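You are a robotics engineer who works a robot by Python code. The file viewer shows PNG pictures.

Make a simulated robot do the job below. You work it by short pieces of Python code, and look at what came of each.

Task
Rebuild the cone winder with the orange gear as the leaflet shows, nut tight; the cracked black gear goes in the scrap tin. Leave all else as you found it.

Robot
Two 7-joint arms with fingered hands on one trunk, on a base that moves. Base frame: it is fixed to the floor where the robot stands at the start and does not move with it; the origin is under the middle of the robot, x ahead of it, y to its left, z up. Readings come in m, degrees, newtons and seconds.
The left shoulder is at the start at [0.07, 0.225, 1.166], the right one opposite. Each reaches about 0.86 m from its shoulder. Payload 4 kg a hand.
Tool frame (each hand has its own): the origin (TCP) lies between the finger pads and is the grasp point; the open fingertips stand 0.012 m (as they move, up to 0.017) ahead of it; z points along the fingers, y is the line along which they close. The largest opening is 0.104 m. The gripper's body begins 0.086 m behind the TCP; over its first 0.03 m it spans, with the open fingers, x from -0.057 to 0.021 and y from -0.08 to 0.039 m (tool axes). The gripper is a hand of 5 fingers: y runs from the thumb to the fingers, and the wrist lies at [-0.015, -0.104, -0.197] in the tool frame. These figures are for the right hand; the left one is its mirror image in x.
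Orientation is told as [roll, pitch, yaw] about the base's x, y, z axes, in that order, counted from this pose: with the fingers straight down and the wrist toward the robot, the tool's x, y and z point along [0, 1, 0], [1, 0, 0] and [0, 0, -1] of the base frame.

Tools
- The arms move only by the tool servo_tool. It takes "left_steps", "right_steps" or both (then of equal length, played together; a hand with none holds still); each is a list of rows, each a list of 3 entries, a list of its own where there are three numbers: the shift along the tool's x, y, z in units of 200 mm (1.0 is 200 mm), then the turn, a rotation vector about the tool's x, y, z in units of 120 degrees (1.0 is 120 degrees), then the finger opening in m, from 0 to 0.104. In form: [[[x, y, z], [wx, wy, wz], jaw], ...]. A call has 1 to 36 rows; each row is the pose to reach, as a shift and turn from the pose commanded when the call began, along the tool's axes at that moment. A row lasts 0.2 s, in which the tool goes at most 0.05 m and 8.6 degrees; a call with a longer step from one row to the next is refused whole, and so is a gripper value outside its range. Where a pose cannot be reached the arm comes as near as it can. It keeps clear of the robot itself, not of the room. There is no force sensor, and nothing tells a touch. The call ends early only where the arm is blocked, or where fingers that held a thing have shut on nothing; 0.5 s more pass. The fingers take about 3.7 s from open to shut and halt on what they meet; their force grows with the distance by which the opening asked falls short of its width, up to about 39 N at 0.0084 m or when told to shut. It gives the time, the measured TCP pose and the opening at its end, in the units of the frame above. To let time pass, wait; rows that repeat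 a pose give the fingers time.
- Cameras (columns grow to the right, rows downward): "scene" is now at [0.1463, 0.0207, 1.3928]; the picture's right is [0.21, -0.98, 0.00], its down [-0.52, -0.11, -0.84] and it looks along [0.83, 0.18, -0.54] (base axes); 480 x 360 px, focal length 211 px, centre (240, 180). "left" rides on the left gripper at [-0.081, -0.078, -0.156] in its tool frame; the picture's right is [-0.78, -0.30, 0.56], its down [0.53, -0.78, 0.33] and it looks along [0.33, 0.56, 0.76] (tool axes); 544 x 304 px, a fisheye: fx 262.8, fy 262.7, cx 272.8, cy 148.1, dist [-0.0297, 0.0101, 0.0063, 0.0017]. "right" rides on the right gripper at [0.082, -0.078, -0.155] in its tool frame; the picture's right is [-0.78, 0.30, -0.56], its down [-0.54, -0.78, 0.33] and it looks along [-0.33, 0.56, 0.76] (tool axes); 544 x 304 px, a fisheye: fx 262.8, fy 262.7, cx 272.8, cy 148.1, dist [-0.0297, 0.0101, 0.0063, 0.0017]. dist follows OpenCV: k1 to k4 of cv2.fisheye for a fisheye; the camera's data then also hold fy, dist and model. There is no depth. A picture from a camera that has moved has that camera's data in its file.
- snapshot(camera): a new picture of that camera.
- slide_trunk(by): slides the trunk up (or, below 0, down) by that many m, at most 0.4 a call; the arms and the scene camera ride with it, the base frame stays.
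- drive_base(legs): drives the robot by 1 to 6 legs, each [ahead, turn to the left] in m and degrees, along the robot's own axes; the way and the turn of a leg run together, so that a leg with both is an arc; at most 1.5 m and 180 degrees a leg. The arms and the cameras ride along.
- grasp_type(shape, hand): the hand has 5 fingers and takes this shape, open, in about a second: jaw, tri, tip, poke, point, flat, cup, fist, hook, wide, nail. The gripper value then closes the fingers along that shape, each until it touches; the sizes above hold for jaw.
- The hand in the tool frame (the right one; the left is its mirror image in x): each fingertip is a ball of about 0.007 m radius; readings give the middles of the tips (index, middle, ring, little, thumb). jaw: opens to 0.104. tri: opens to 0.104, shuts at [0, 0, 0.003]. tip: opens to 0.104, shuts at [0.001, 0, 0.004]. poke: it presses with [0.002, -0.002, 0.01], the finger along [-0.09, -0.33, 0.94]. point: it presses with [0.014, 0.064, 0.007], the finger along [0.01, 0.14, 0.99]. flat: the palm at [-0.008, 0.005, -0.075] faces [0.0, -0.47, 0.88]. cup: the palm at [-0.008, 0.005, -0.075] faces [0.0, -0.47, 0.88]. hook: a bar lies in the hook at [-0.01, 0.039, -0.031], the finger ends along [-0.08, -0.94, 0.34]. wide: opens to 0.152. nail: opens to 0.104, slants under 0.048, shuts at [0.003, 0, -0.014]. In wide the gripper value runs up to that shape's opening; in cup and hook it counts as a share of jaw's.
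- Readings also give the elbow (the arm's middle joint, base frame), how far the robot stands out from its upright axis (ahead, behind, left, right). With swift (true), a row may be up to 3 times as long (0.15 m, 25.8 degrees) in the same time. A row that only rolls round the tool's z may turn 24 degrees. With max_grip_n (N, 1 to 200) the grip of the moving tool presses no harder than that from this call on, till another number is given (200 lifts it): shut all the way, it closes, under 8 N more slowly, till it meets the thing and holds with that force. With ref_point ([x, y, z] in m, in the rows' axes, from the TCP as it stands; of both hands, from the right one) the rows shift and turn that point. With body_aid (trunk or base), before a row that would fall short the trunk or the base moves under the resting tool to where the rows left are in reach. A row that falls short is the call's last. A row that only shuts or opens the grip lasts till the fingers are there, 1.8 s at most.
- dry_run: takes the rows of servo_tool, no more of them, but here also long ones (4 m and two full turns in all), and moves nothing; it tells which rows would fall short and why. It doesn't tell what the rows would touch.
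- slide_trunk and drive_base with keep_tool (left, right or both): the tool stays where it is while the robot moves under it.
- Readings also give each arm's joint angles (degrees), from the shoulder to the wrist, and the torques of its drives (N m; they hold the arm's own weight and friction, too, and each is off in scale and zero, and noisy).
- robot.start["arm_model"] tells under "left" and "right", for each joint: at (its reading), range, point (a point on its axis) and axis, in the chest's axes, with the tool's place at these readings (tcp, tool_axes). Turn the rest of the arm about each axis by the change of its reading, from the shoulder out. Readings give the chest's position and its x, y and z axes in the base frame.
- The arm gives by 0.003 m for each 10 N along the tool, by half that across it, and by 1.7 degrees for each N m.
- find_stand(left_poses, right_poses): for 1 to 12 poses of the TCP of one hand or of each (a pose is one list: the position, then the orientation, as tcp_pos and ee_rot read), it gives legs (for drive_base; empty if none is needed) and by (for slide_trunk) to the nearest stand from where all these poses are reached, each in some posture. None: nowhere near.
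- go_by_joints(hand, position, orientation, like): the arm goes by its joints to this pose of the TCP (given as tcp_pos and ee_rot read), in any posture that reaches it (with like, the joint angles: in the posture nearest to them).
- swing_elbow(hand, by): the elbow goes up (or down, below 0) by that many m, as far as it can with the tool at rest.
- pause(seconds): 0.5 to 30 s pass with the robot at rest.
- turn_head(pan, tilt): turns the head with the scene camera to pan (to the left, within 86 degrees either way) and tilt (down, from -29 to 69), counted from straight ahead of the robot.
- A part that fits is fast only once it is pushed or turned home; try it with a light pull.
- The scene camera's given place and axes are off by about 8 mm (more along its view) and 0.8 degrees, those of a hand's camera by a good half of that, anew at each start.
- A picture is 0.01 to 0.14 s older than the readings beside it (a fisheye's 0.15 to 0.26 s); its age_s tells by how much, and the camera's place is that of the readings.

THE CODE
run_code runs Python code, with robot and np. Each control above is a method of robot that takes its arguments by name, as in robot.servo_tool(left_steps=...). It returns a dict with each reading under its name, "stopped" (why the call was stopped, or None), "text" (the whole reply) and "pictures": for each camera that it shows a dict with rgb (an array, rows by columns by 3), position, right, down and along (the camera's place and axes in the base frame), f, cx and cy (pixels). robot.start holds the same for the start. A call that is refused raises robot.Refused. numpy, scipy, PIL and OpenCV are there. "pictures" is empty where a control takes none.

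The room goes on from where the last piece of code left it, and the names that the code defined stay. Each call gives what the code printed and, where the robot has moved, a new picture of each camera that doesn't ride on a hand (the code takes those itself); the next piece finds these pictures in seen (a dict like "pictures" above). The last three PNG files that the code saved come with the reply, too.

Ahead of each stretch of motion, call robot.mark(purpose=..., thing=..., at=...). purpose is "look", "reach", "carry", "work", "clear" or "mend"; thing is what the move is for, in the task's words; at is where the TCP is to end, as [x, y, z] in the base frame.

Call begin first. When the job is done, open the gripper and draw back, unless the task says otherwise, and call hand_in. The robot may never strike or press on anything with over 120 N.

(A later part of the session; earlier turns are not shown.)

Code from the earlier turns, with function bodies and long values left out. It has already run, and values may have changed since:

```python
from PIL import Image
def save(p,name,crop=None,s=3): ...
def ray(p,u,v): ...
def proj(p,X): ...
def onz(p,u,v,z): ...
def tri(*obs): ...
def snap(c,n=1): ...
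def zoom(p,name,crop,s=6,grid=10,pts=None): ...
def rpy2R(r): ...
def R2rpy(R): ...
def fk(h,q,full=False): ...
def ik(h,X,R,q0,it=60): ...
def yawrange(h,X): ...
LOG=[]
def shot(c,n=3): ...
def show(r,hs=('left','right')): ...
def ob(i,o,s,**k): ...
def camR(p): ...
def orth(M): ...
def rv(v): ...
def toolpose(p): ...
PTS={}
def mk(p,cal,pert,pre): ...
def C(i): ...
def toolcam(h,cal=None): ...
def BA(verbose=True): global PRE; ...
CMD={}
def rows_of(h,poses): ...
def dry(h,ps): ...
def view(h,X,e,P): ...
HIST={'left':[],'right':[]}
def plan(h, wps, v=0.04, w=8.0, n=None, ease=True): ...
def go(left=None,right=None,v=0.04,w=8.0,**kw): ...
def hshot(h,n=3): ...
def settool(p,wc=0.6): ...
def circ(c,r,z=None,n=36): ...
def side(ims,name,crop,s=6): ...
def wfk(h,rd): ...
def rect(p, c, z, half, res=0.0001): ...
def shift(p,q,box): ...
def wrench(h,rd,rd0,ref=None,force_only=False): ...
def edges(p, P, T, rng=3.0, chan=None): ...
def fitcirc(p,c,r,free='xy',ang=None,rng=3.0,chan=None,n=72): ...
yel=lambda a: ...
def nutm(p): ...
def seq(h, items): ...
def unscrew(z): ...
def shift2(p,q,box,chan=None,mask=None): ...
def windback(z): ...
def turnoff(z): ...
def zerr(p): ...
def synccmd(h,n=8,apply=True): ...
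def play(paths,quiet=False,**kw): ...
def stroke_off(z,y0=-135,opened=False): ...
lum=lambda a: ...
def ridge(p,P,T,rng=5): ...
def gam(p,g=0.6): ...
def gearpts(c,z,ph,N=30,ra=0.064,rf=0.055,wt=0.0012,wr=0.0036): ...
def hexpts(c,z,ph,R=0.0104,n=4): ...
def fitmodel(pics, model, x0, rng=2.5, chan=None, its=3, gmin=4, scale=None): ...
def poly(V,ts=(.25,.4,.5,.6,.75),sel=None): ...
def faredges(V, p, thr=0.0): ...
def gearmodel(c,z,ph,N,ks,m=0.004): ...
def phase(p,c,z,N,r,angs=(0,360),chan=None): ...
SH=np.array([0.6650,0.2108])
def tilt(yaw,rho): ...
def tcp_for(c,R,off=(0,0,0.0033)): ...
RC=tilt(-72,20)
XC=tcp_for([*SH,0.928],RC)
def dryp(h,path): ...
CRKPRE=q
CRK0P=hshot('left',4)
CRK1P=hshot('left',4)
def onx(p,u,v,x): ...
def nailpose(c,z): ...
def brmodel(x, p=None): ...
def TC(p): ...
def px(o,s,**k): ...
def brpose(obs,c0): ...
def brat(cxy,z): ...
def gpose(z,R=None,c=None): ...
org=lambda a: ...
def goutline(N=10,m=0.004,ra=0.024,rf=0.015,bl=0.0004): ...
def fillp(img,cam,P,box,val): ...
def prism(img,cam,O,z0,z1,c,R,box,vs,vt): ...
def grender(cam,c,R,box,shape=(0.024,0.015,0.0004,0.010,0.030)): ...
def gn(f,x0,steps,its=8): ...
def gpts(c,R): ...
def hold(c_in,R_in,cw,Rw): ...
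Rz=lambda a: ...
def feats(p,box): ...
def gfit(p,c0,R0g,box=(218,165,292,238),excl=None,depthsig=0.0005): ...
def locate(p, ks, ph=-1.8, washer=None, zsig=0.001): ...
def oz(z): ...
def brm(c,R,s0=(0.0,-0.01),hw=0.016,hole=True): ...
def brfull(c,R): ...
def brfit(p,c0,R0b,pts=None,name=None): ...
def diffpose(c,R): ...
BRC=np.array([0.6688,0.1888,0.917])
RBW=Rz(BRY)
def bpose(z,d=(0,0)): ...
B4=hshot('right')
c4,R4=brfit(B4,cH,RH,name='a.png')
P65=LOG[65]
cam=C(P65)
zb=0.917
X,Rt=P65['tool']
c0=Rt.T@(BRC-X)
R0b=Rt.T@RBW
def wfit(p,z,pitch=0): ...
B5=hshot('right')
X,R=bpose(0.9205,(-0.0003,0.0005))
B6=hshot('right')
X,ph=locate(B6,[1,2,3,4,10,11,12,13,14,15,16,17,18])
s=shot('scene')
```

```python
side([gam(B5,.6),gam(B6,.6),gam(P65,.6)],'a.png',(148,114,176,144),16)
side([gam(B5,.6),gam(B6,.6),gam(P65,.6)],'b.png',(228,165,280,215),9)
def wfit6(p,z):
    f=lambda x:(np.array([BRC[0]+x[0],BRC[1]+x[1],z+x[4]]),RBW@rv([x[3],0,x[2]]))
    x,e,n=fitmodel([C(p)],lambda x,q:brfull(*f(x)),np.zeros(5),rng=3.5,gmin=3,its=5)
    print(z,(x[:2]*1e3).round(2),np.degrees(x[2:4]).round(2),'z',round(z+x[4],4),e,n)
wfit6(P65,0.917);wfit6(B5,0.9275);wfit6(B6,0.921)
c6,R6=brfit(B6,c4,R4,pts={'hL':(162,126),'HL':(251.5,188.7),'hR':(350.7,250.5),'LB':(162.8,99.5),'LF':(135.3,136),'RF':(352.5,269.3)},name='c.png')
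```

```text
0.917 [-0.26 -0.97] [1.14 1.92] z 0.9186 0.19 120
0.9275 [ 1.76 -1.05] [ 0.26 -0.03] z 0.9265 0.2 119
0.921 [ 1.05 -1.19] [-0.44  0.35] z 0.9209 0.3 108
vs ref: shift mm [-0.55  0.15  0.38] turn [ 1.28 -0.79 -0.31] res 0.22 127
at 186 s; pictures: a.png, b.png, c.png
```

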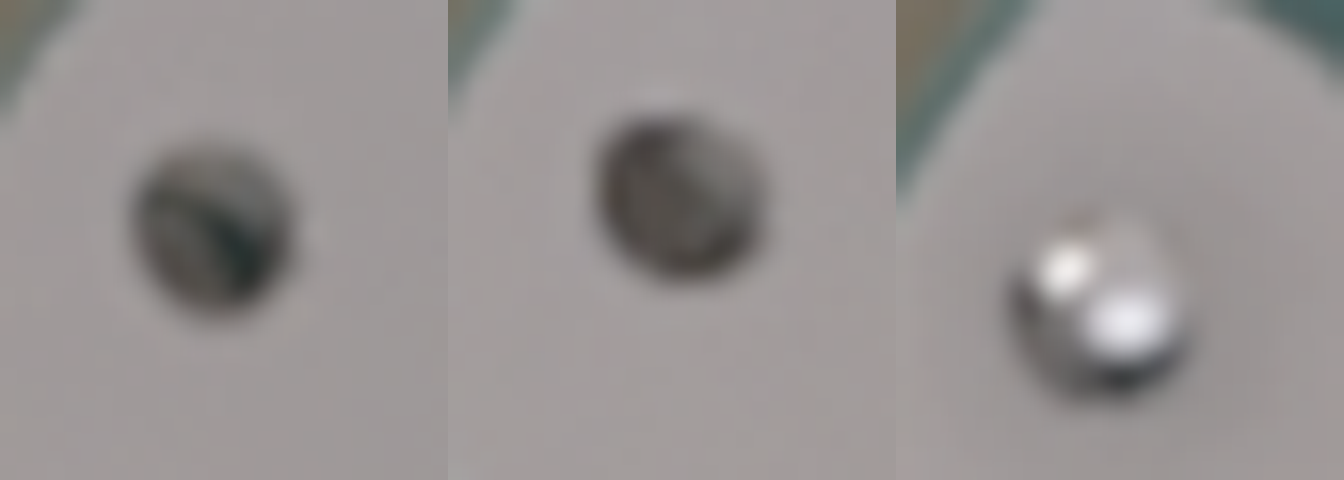

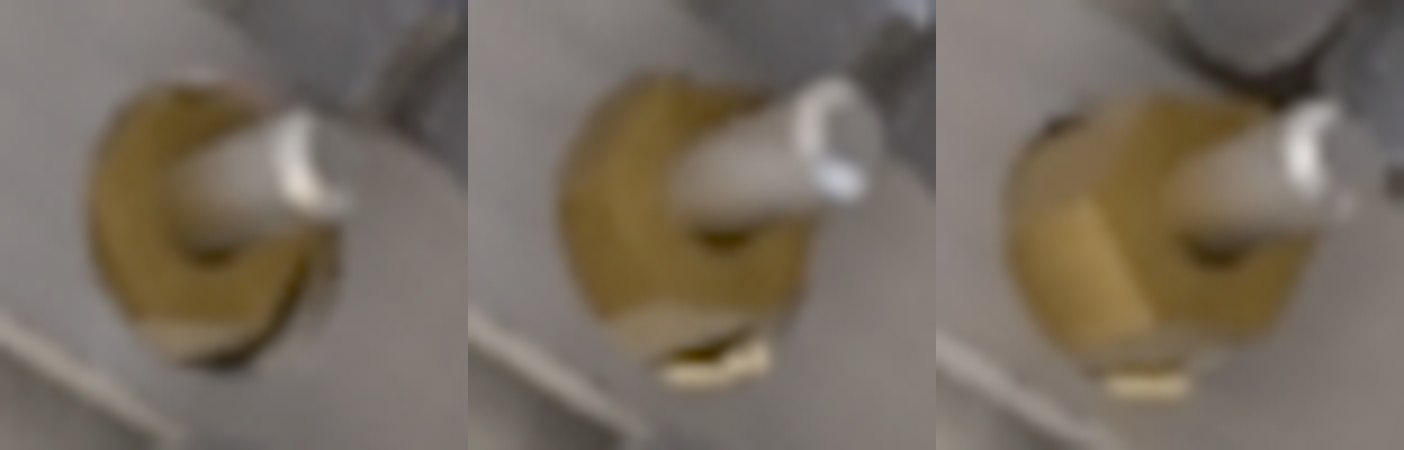

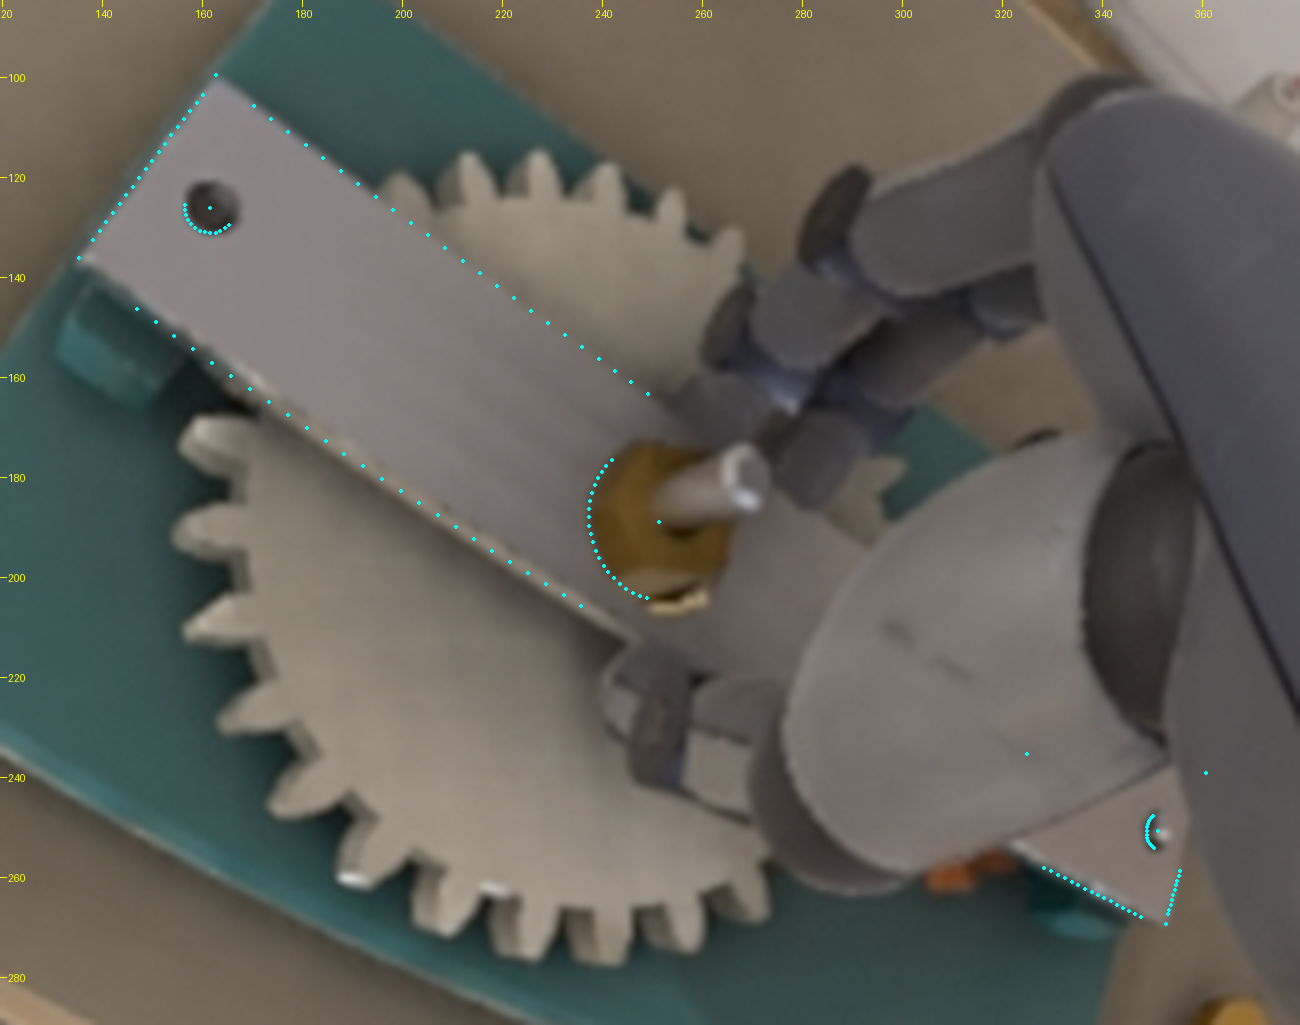

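```python
X,R=bpose(0.9203,(-0.0013,0.0007));R=Rz(0.5)@R
robot.mark(purpose='carry',thing='bridge',at=X.tolist())
path=seq('right',[([(X,R,None)],dict(v=0.001)),([(X,R,0.040)],dict())])
r=play({'right':path})
B7=hshot('right');settool(B7,.4);print(zerr(B7))
X,ph=locate(B7,[1,2,3,4,10,11,12,13,14,15,16,17,18]);B7['tool']=(X,B7['tool'][1])
wfit6(B7,0.918)
zoom(gam(B7,.8),'a.png',(125,95,385,280),5)
s=shot('scene');zoom(s,'b.png',(175,140,285,220),10)
```

```text
right t 187.9 cmd [0.6652 0.1991 0.9203] [-1.1 -1.  11.3] err mm [ 0.1  0.6 -0.5] deg [-0.02  0.19 -0.21] w 0.0366 
   q [92.1, 9.3, -117.3, 99.9, -132.5, 72.6, -70.0] tau [22.45, -0.96, 3.39, -1.45, -1.35, 0.61, 0.1] chest z 1.2556
pic 139 right cam-derived minus cmd [ 1.  -0.8 -0.7] [-0.09  0.21 -0.29]
0.0001540244769019372
hand minus aim, mm [ 0.19  0.39 -0.35] gear phase -1.71 res 0.31 74
0.918 [1.   0.22] [-0.19 -1.  ] z 0.9149 0.2 119
at 188 s; pictures: scene, a.png, b.png
```

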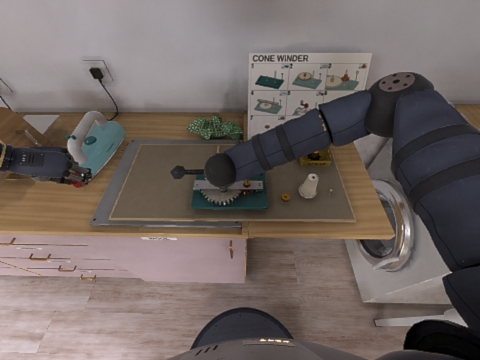

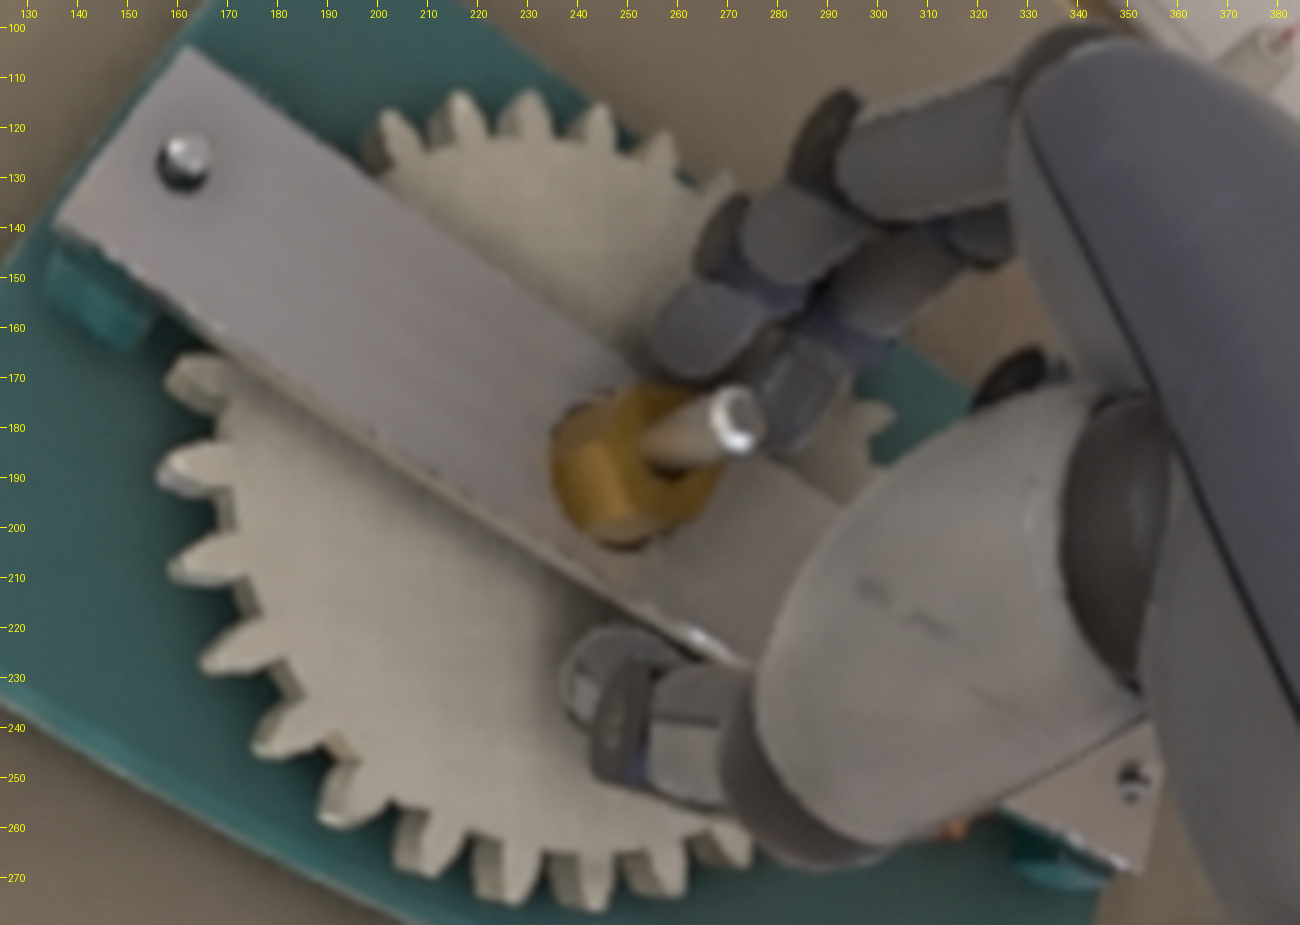

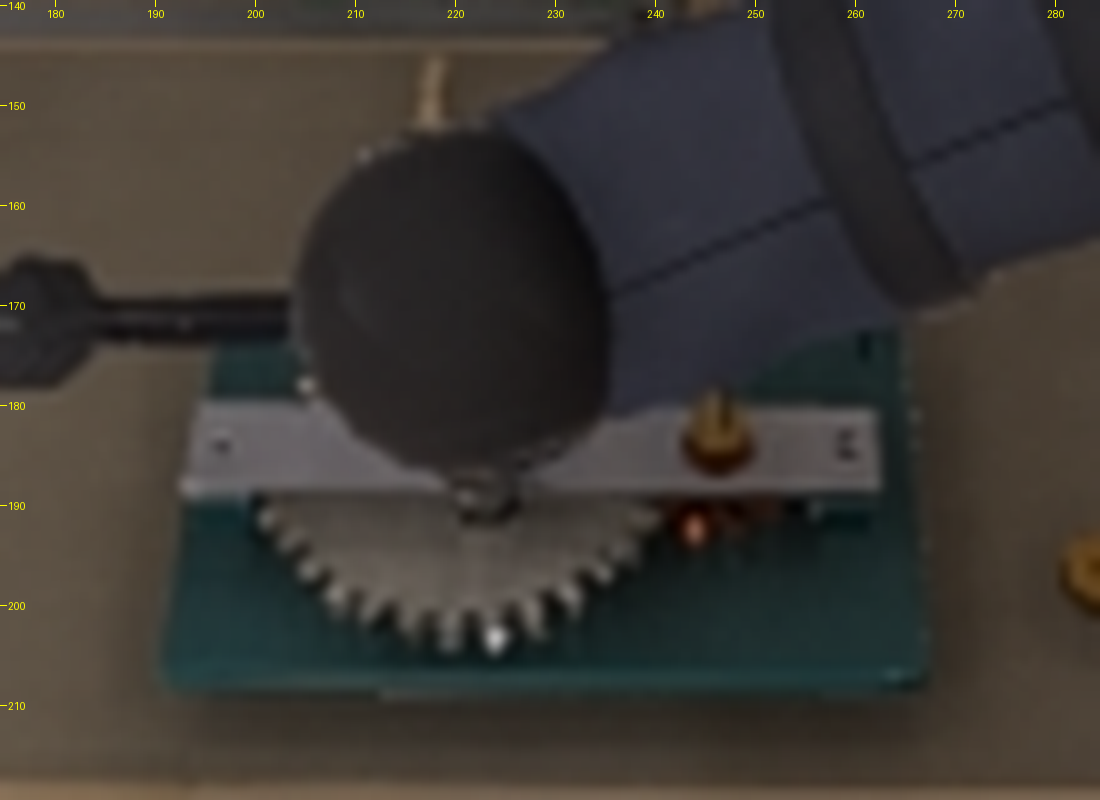

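```python
a=[rect(gam(C(p),.7),c,0.917,0.035,0.0001) for c in (PTS['pinL'],) for p in (P65,B7)]
Image.fromarray(np.hstack(a)).save('a.png')
a=[rect(gam(C(p),.7),c,0.917,0.035,0.0001) for c in (PTS['pinR']+[-0.012,0.01,0],) for p in (P65,B7)]
Image.fromarray(np.hstack(a)).save('b.png')
a=[rect(gam(C(p),.7),c,0.917,0.035,0.0001) for c in (SH,) for p in (P65,B7)]
Image.fromarray(np.hstack(a)).save('c.png')
L0=hshot('left')
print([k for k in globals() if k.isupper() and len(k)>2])
```

```text
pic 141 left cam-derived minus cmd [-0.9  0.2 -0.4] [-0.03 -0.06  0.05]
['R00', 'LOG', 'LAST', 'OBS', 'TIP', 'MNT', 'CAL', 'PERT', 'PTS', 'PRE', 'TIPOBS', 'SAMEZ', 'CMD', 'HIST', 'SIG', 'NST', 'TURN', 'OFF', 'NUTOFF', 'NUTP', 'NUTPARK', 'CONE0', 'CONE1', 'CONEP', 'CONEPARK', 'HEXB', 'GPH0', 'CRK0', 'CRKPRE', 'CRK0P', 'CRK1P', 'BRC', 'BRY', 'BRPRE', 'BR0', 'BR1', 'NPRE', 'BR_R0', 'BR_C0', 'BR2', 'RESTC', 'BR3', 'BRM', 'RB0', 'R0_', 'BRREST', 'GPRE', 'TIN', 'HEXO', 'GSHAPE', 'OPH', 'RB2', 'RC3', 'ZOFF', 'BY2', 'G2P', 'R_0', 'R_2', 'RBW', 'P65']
at 188 s; pictures: a.png, b.png, c.png
```

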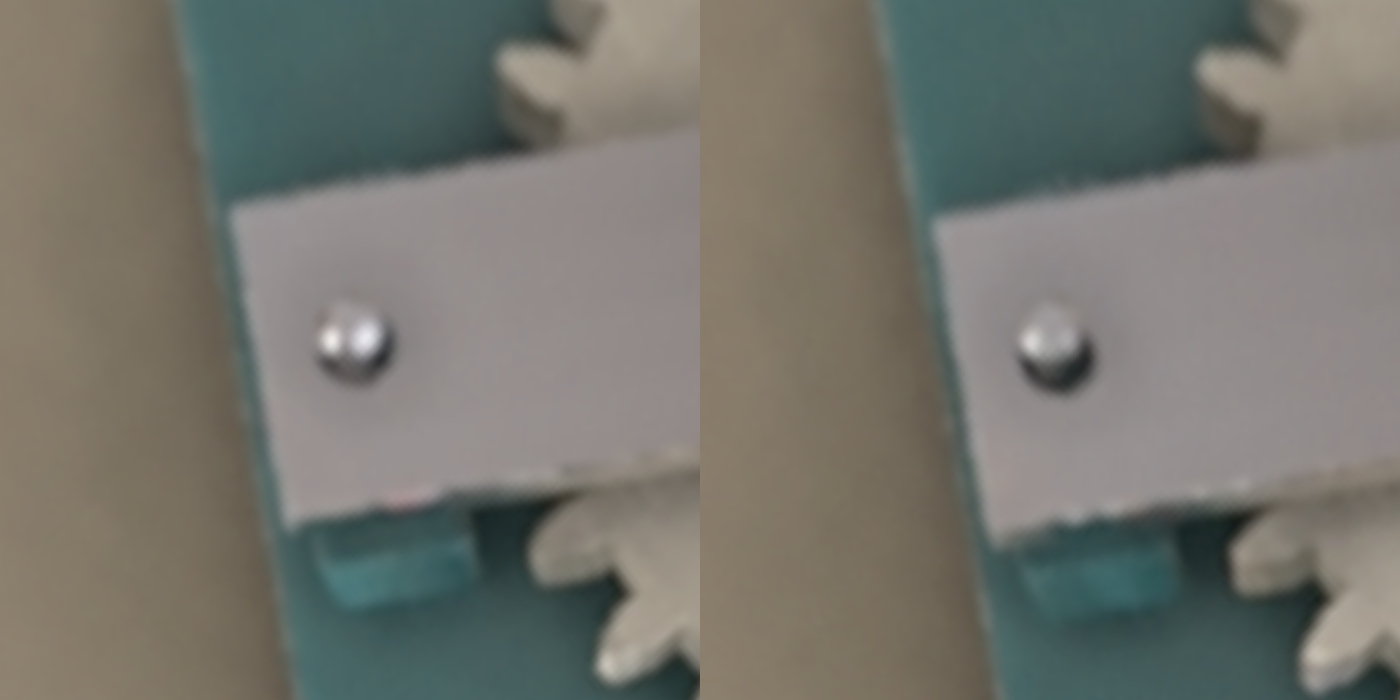

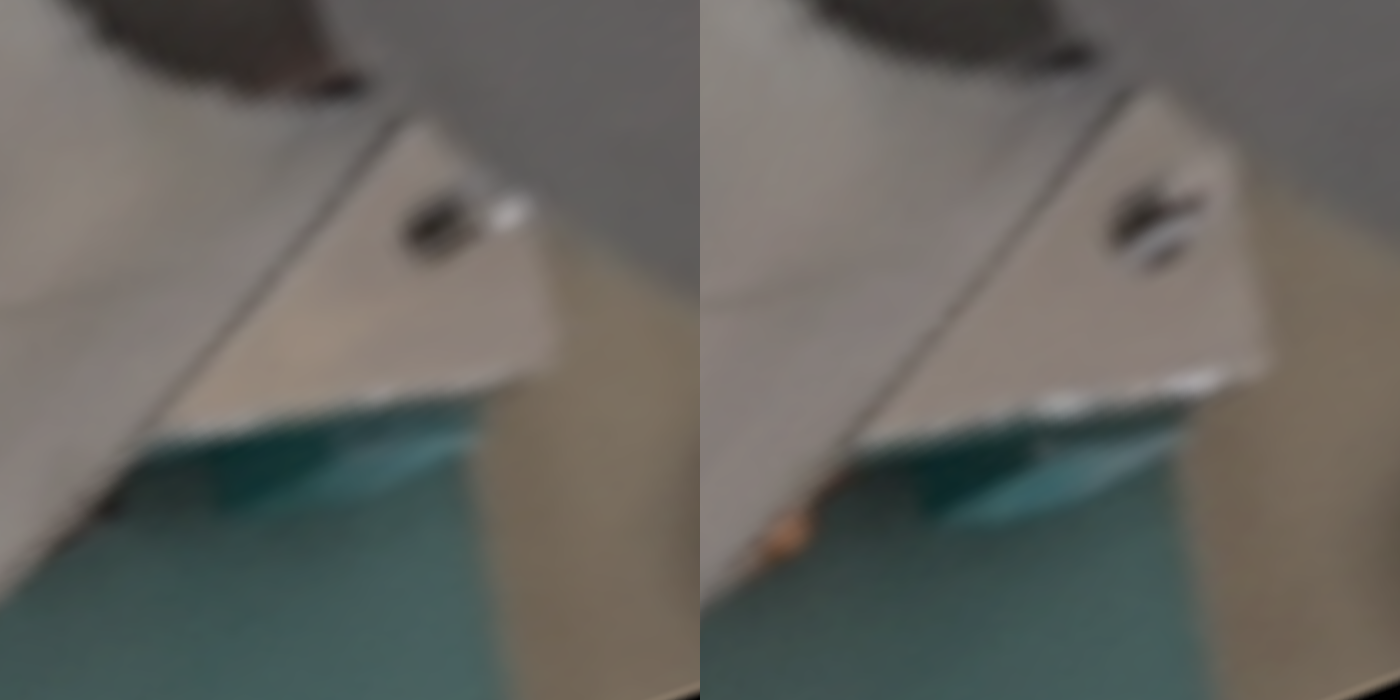

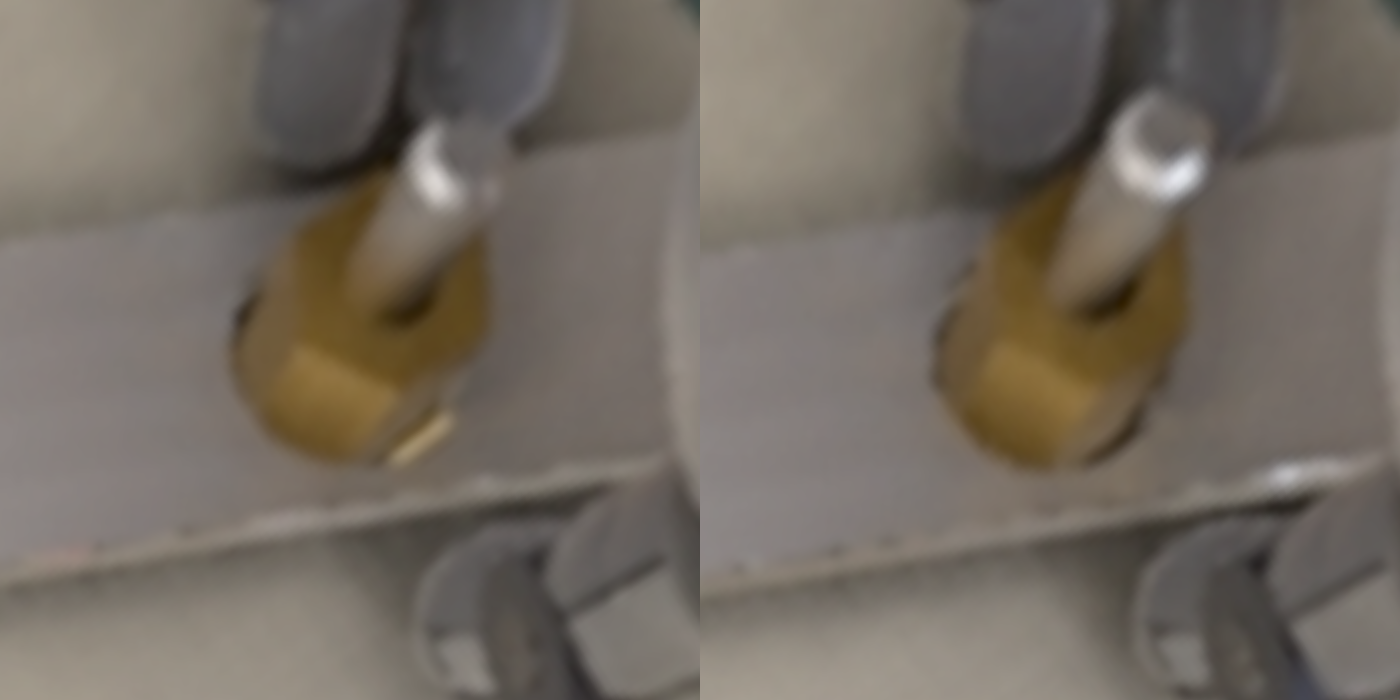

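```python
side([gam(CRK1P,.7),gam(L0,.7)],'a.png',(210,130,350,280),5)
side([gam(CRK0P,.7),gam(CRK1P,.7)],'b.png',(210,130,350,280),5)
save(LOG[62],'c.png',s=2.5)
print(XC,RC, CMD['left'])
for h in HIST[-3:]: print(str(h)[:300])
```

```text
[0.6639 0.2105 0.9311] [[ 0.8937  0.309   0.3253]
 [ 0.2904 -0.9511  0.1057]
 [ 0.342   0.     -0.9397]] [array([0.555 , 0.5802, 0.9974]), array([[ 0.8937,  0.309 ,  0.3253],
       [ 0.2904, -0.9511,  0.1057],
       [ 0.342 ,  0.    , -0.9397]]), 0.018]
Traceback (most recent call last):
  File "code103", line 5, in <module>
    for h in HIST[-3:]: print(str(h)[:300])
             ~~~~^^^^^
KeyError: slice(-3, None, None)
at 188 s; pictures: a.png, b.png, c.png
```

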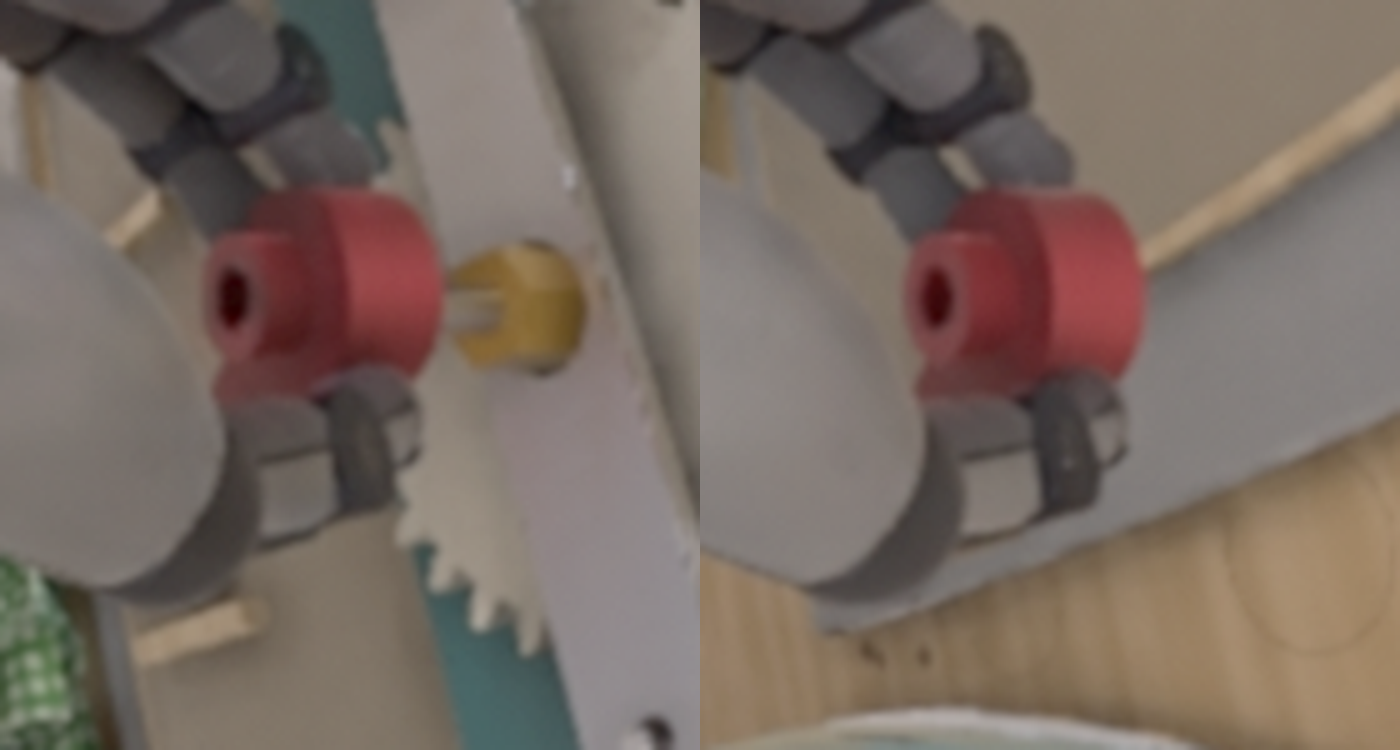

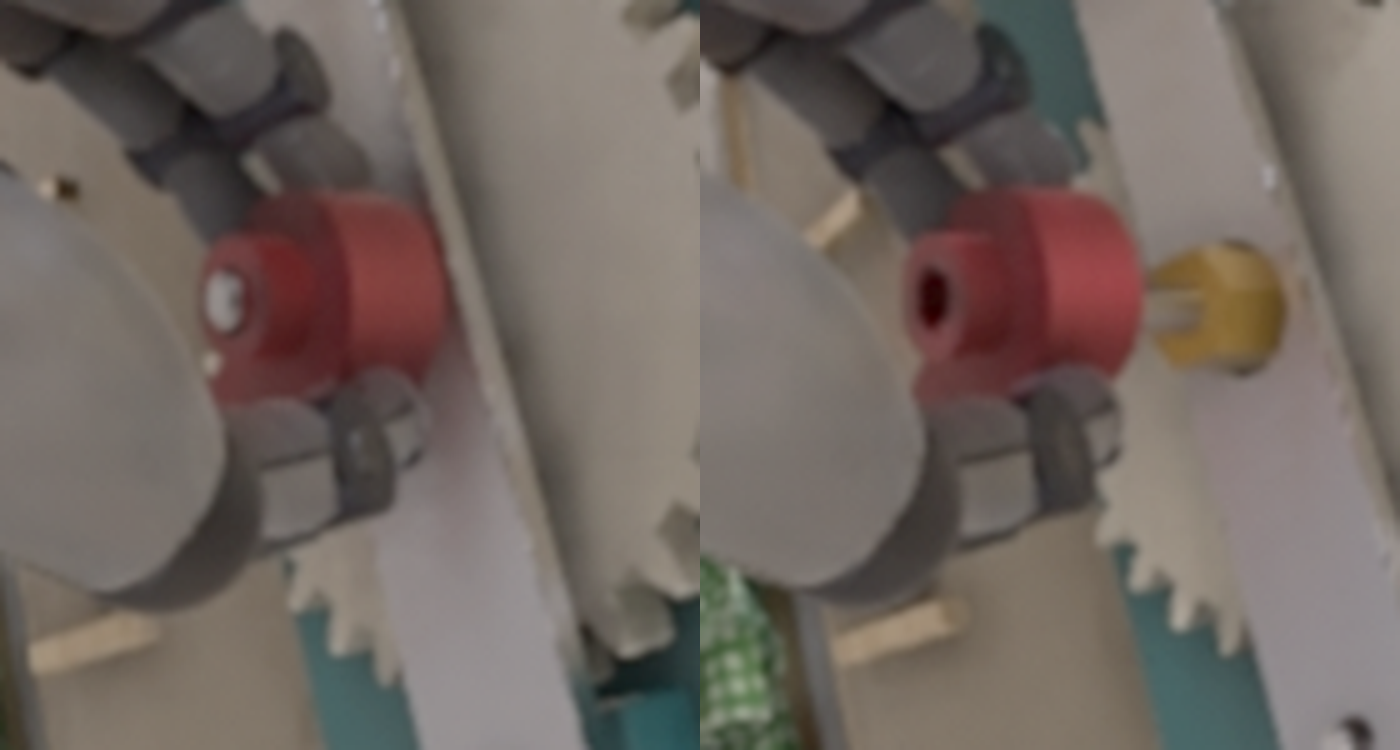

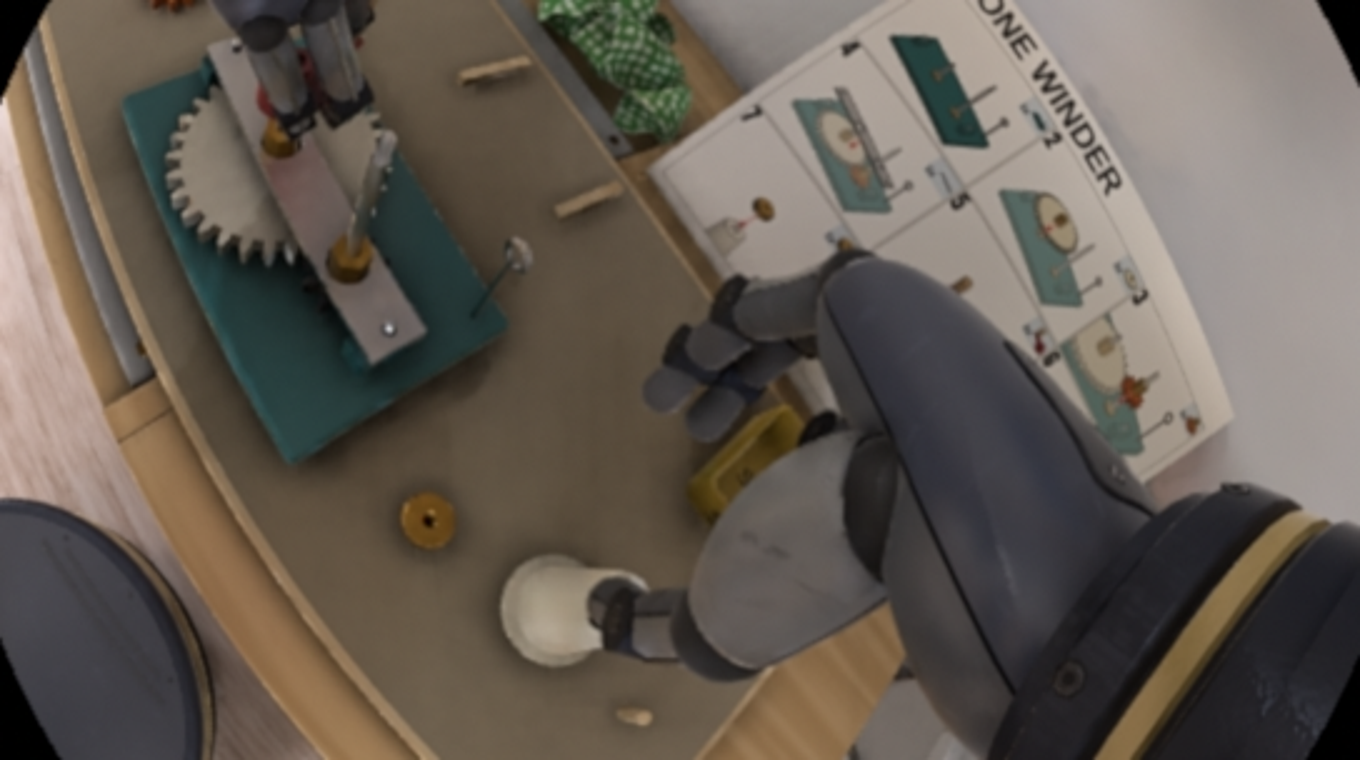

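```python
X0=CMD['right'][0].copy()
robot.mark(purpose='clear',thing='bridge',at=[X0[0],X0[1]+0.002,1.04])
r=go(right=[(X0+[0,0.001,0.03],None,None),(X0+[0,0.003,0.115],None,None)],v=0.03,quiet=True)
robot.mark(purpose='carry',thing='crank',at=XC.tolist())
r=go(right=[([0.672,0.15,1.048],18,0.046),([0.695,-0.02,1.04],35,0.046)],
     left=[([0.64,0.28,1.025],RC,None),(XC+[-0.003,0.018,0.065],RC,None),(XC+[0,0.002,0.048],RC,None),(XC+[0,0,0.036],RC,None)],v=0.03)
K1=hshot('left');K1r=hshot('right')
side([gam(CRK1P,.7),gam(K1,.7)],'a.png',(210,130,350,280),5)
side([gam(LOG[62],.7),gam(K1r,.7)],'b.png',(70,0,190,160),5)
print('crank',shift2(CRK1P,K1,(250,165,292,205)),'hub',shift2(CRK1P,K1,(302,172,332,210)))
```

```text
left t 192.9 cmd [0.6639 0.2105 0.9671] [ 20.   0. -72.] err mm [-0.3 -1.7  0.7] deg [-0.1  -0.03  0.  ] w 0.0275 
   q [43.0, 26.2, -46.4, 106.0, 57.2, -73.0, -38.7] tau [14.5, 1.5, 6.18, 4.43, 0.12, 1.01, 0.0] chest z 1.2542
right t 192.9 cmd [ 0.695 -0.02   1.04 ] [ 0.  0. 35.] err mm [0.2 0.3 0.4] deg [ 0.14 -0.02 -0.3 ] w 0.0452 
   q [111.0, 60.8, -118.0, 124.8, -117.7, 51.2, -124.4] tau [17.58, -4.39, 4.22, -1.82, -0.95, -0.19, 0.09] chest z 1.2542
pic 142 left cam-derived minus cmd [-1.8 -0.8  0.3] [-0.11 -0.03  0.04]
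pic 143 right cam-derived minus cmd [ 0.6  0.1 -0.1] [ 0.11  0.12 -0.24]
crank [0.55 0.27 0.97] hub [1.88 0.94 0.95]
at 193 s; pictures: scene, a.png, b.png
```

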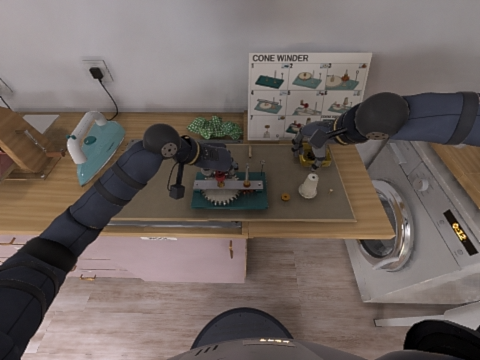

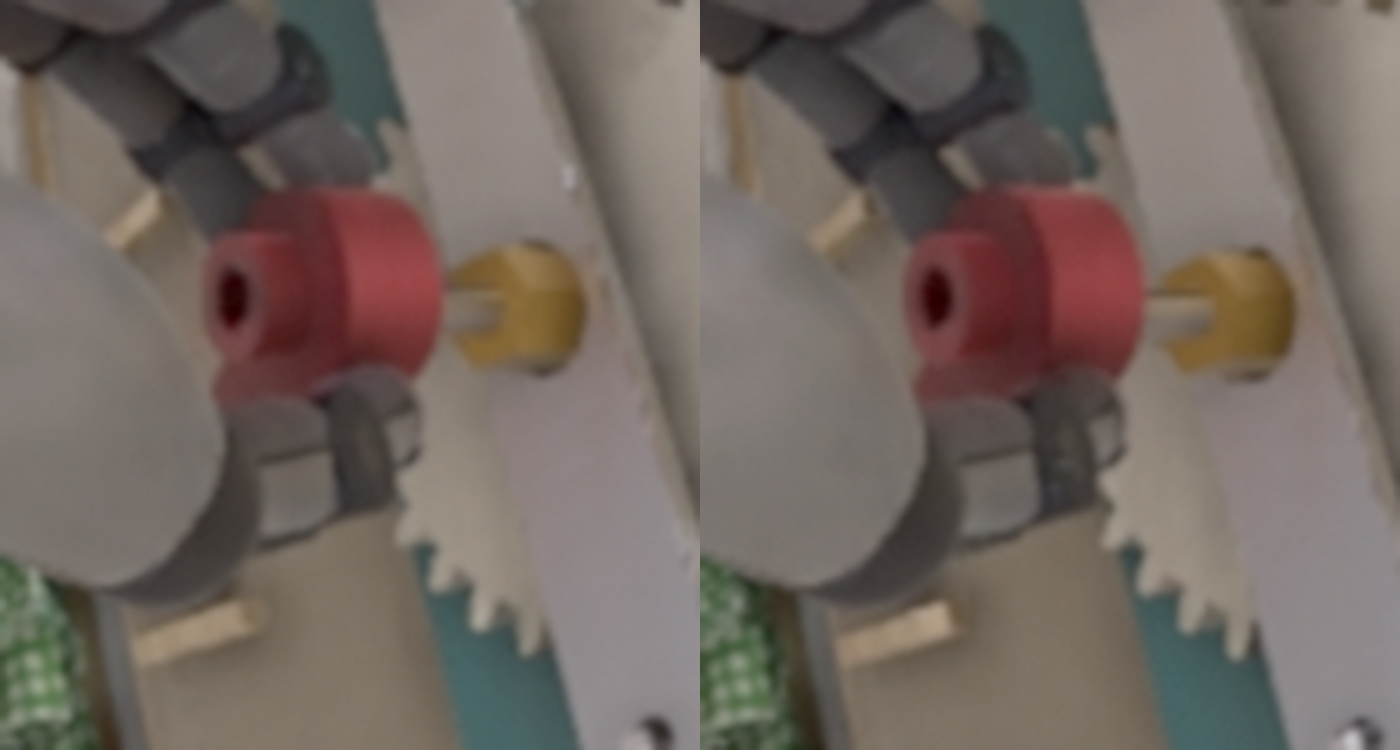

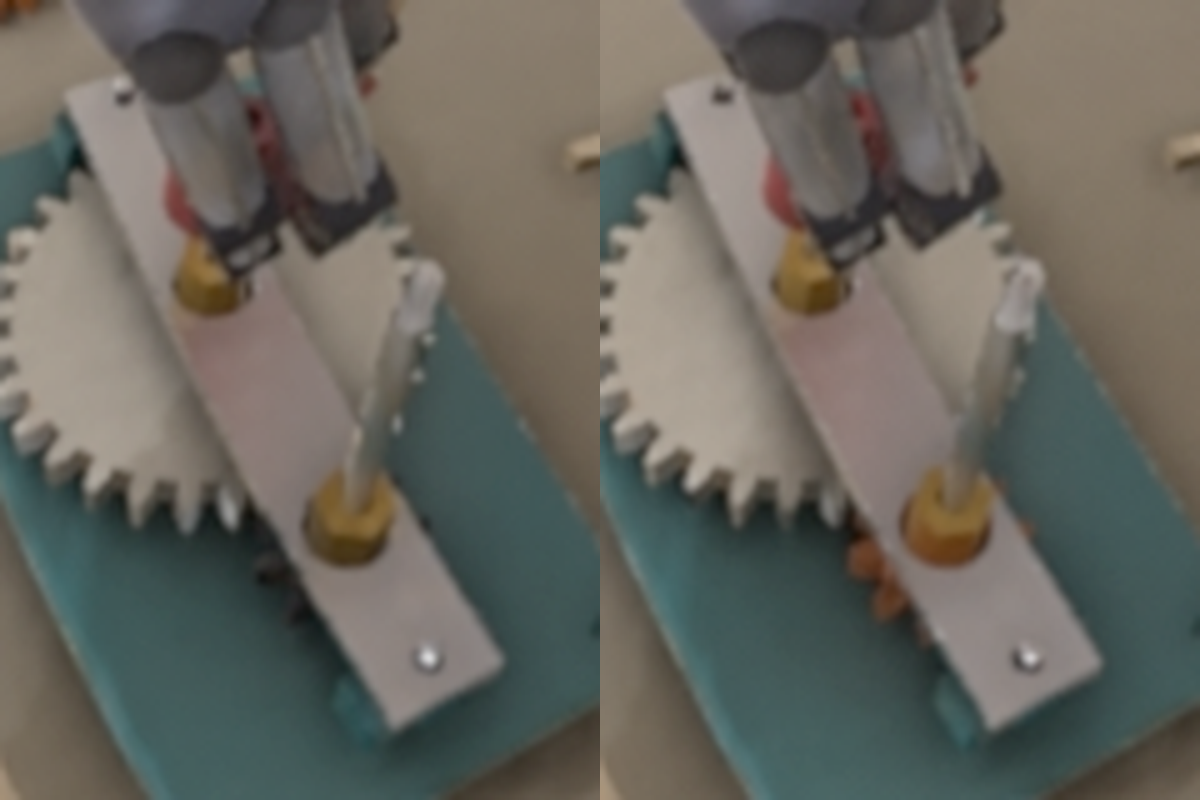

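```python
d=np.array([0,0.0004,0])
path=seq('left',[([(XC+d+[0,0,0.020],RC,None)],dict(v=0.008,ease=False)),([(XC+d+[0,0,0.006],RC,None)],dict(v=0.003,ease=False))])
r=play({'left':path})
K2=hshot('left');K2r=hshot('right')
side([gam(CRK0P,.7),gam(K2,.7)],'a.png',(210,130,350,280),5)
print('crank',shift2(K1,K2,(262,165,292,205)),'bg',shift2(CRK0P,K2,(305,225,350,270)))
```

```text
left t 194.8 cmd [0.6639 0.2109 0.9371] [ 20.   0. -72.] err mm [0.4 0.8 0.6] deg [-0.1  -0.03  0.  ] w 0.0281 
   q [40.4, 26.5, -47.4, 103.9, 55.9, -69.3, -41.1] tau [14.36, 0.63, 5.62, 4.68, -0.01, 1.02, 0.06] chest z 1.2542
pic 144 left cam-derived minus cmd [-0.2  0.2  0.1] [-0.01 -0.06  0.04]
pic 145 right cam-derived minus cmd [ 0.8  0.1 -0.3] [ 0.1   0.12 -0.28]
crank [-0.59  0.02  0.96] bg [ 6.22 -2.59  0.98]
at 195 s; pictures: scene, a.png
```

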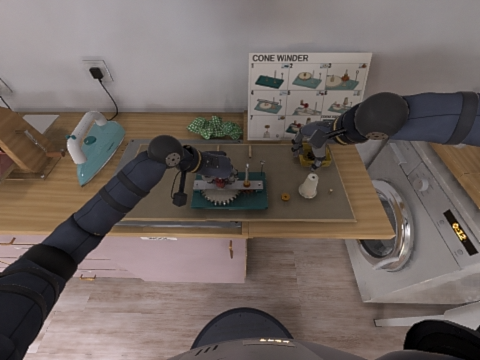

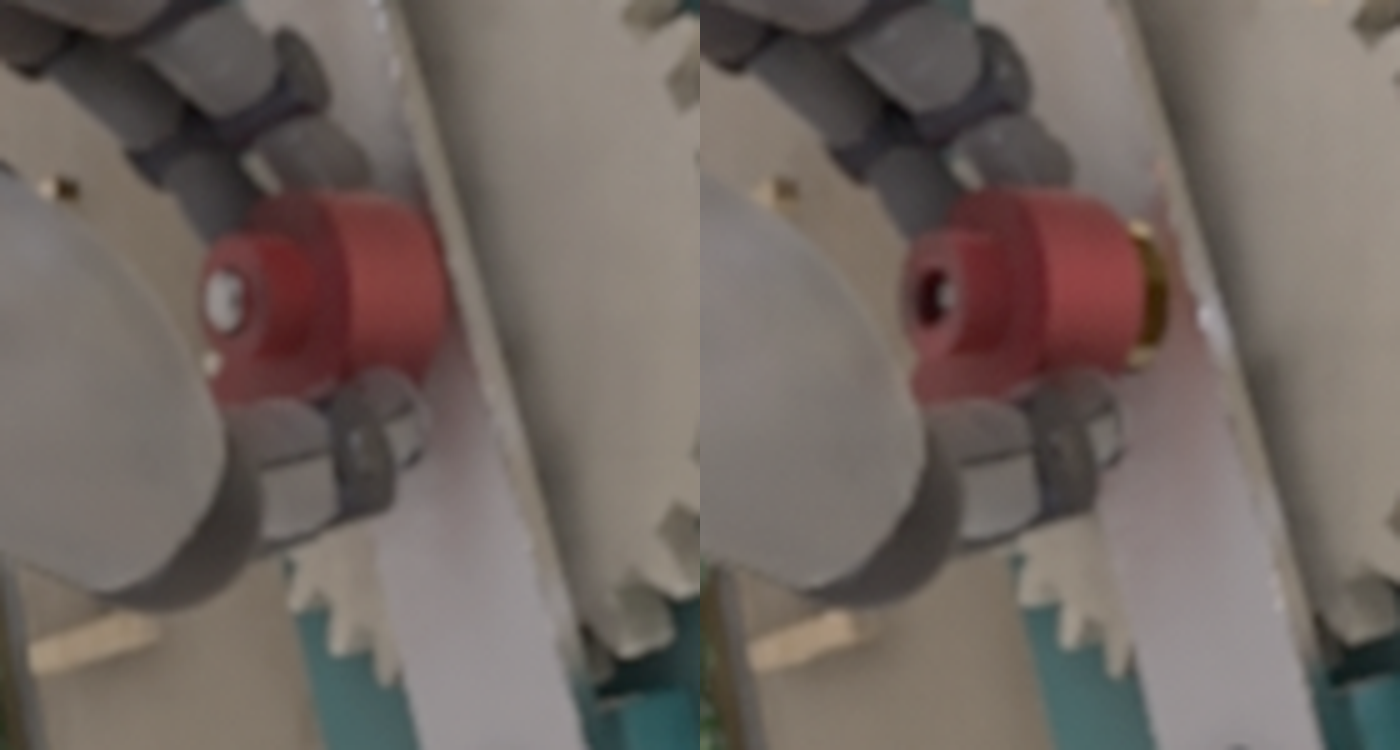

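```python
robot.mark(purpose='work',thing='crank',at=(XC+[0,0,-0.002]).tolist())
r=go(left=[(XC+[0,0.0002,-0.002],RC,None)],v=0.003)
K3=hshot('left');K3r=hshot('right')
side([gam(CRK0P,.7),gam(K3,.7)],'a.png',(210,130,350,280),5)
print('crank',shift2(CRK0P,K3,(250,172,292,205)),'bg',shift2(CRK0P,K3,(305,225,350,270)))
side([gam(LOG[59],.7),gam(K3r,.7)],'b.png',(70,0,190,160),5)
print(CRKPRE['rd']['left_gripper_width'] if 'left_gripper_width' in CRKPRE['rd'] else [k for k in CRKPRE['rd'] if 'left' in k])
```

```text
left t 196.1 cmd [0.6639 0.2107 0.9291] [ 20.   0. -72.] err mm [0.9 0.5 3. ] deg [-0.22 -0.28  0.1 ] w 0.028 
   q [39.6, 26.5, -47.6, 103.7, 55.5, -68.4, -41.6] tau [11.36, 1.85, 3.95, 3.88, 0.46, 0.24, 0.1] chest z 1.2543
pic 146 left cam-derived minus cmd [-1.  -0.5  2.3] [-0.24 -0.19  0.08]
pic 147 right cam-derived minus cmd [ 0.8  0.1 -0.3] [ 0.11  0.11 -0.29]
crank [-0.37  0.35  0.95] bg [-0.47 -0.34  0.99]
['left_tcp_pos', 'left_ee_rot', 'left_width', 'left_shape', 'left_fingertips', 'left_joint angles', 'left_joint torques', 'left_elbow', "left joints allow a turn about the tool's z of", 'trunk travel left (down, up)']
at 196 s; pictures: scene, a.png, b.png
```

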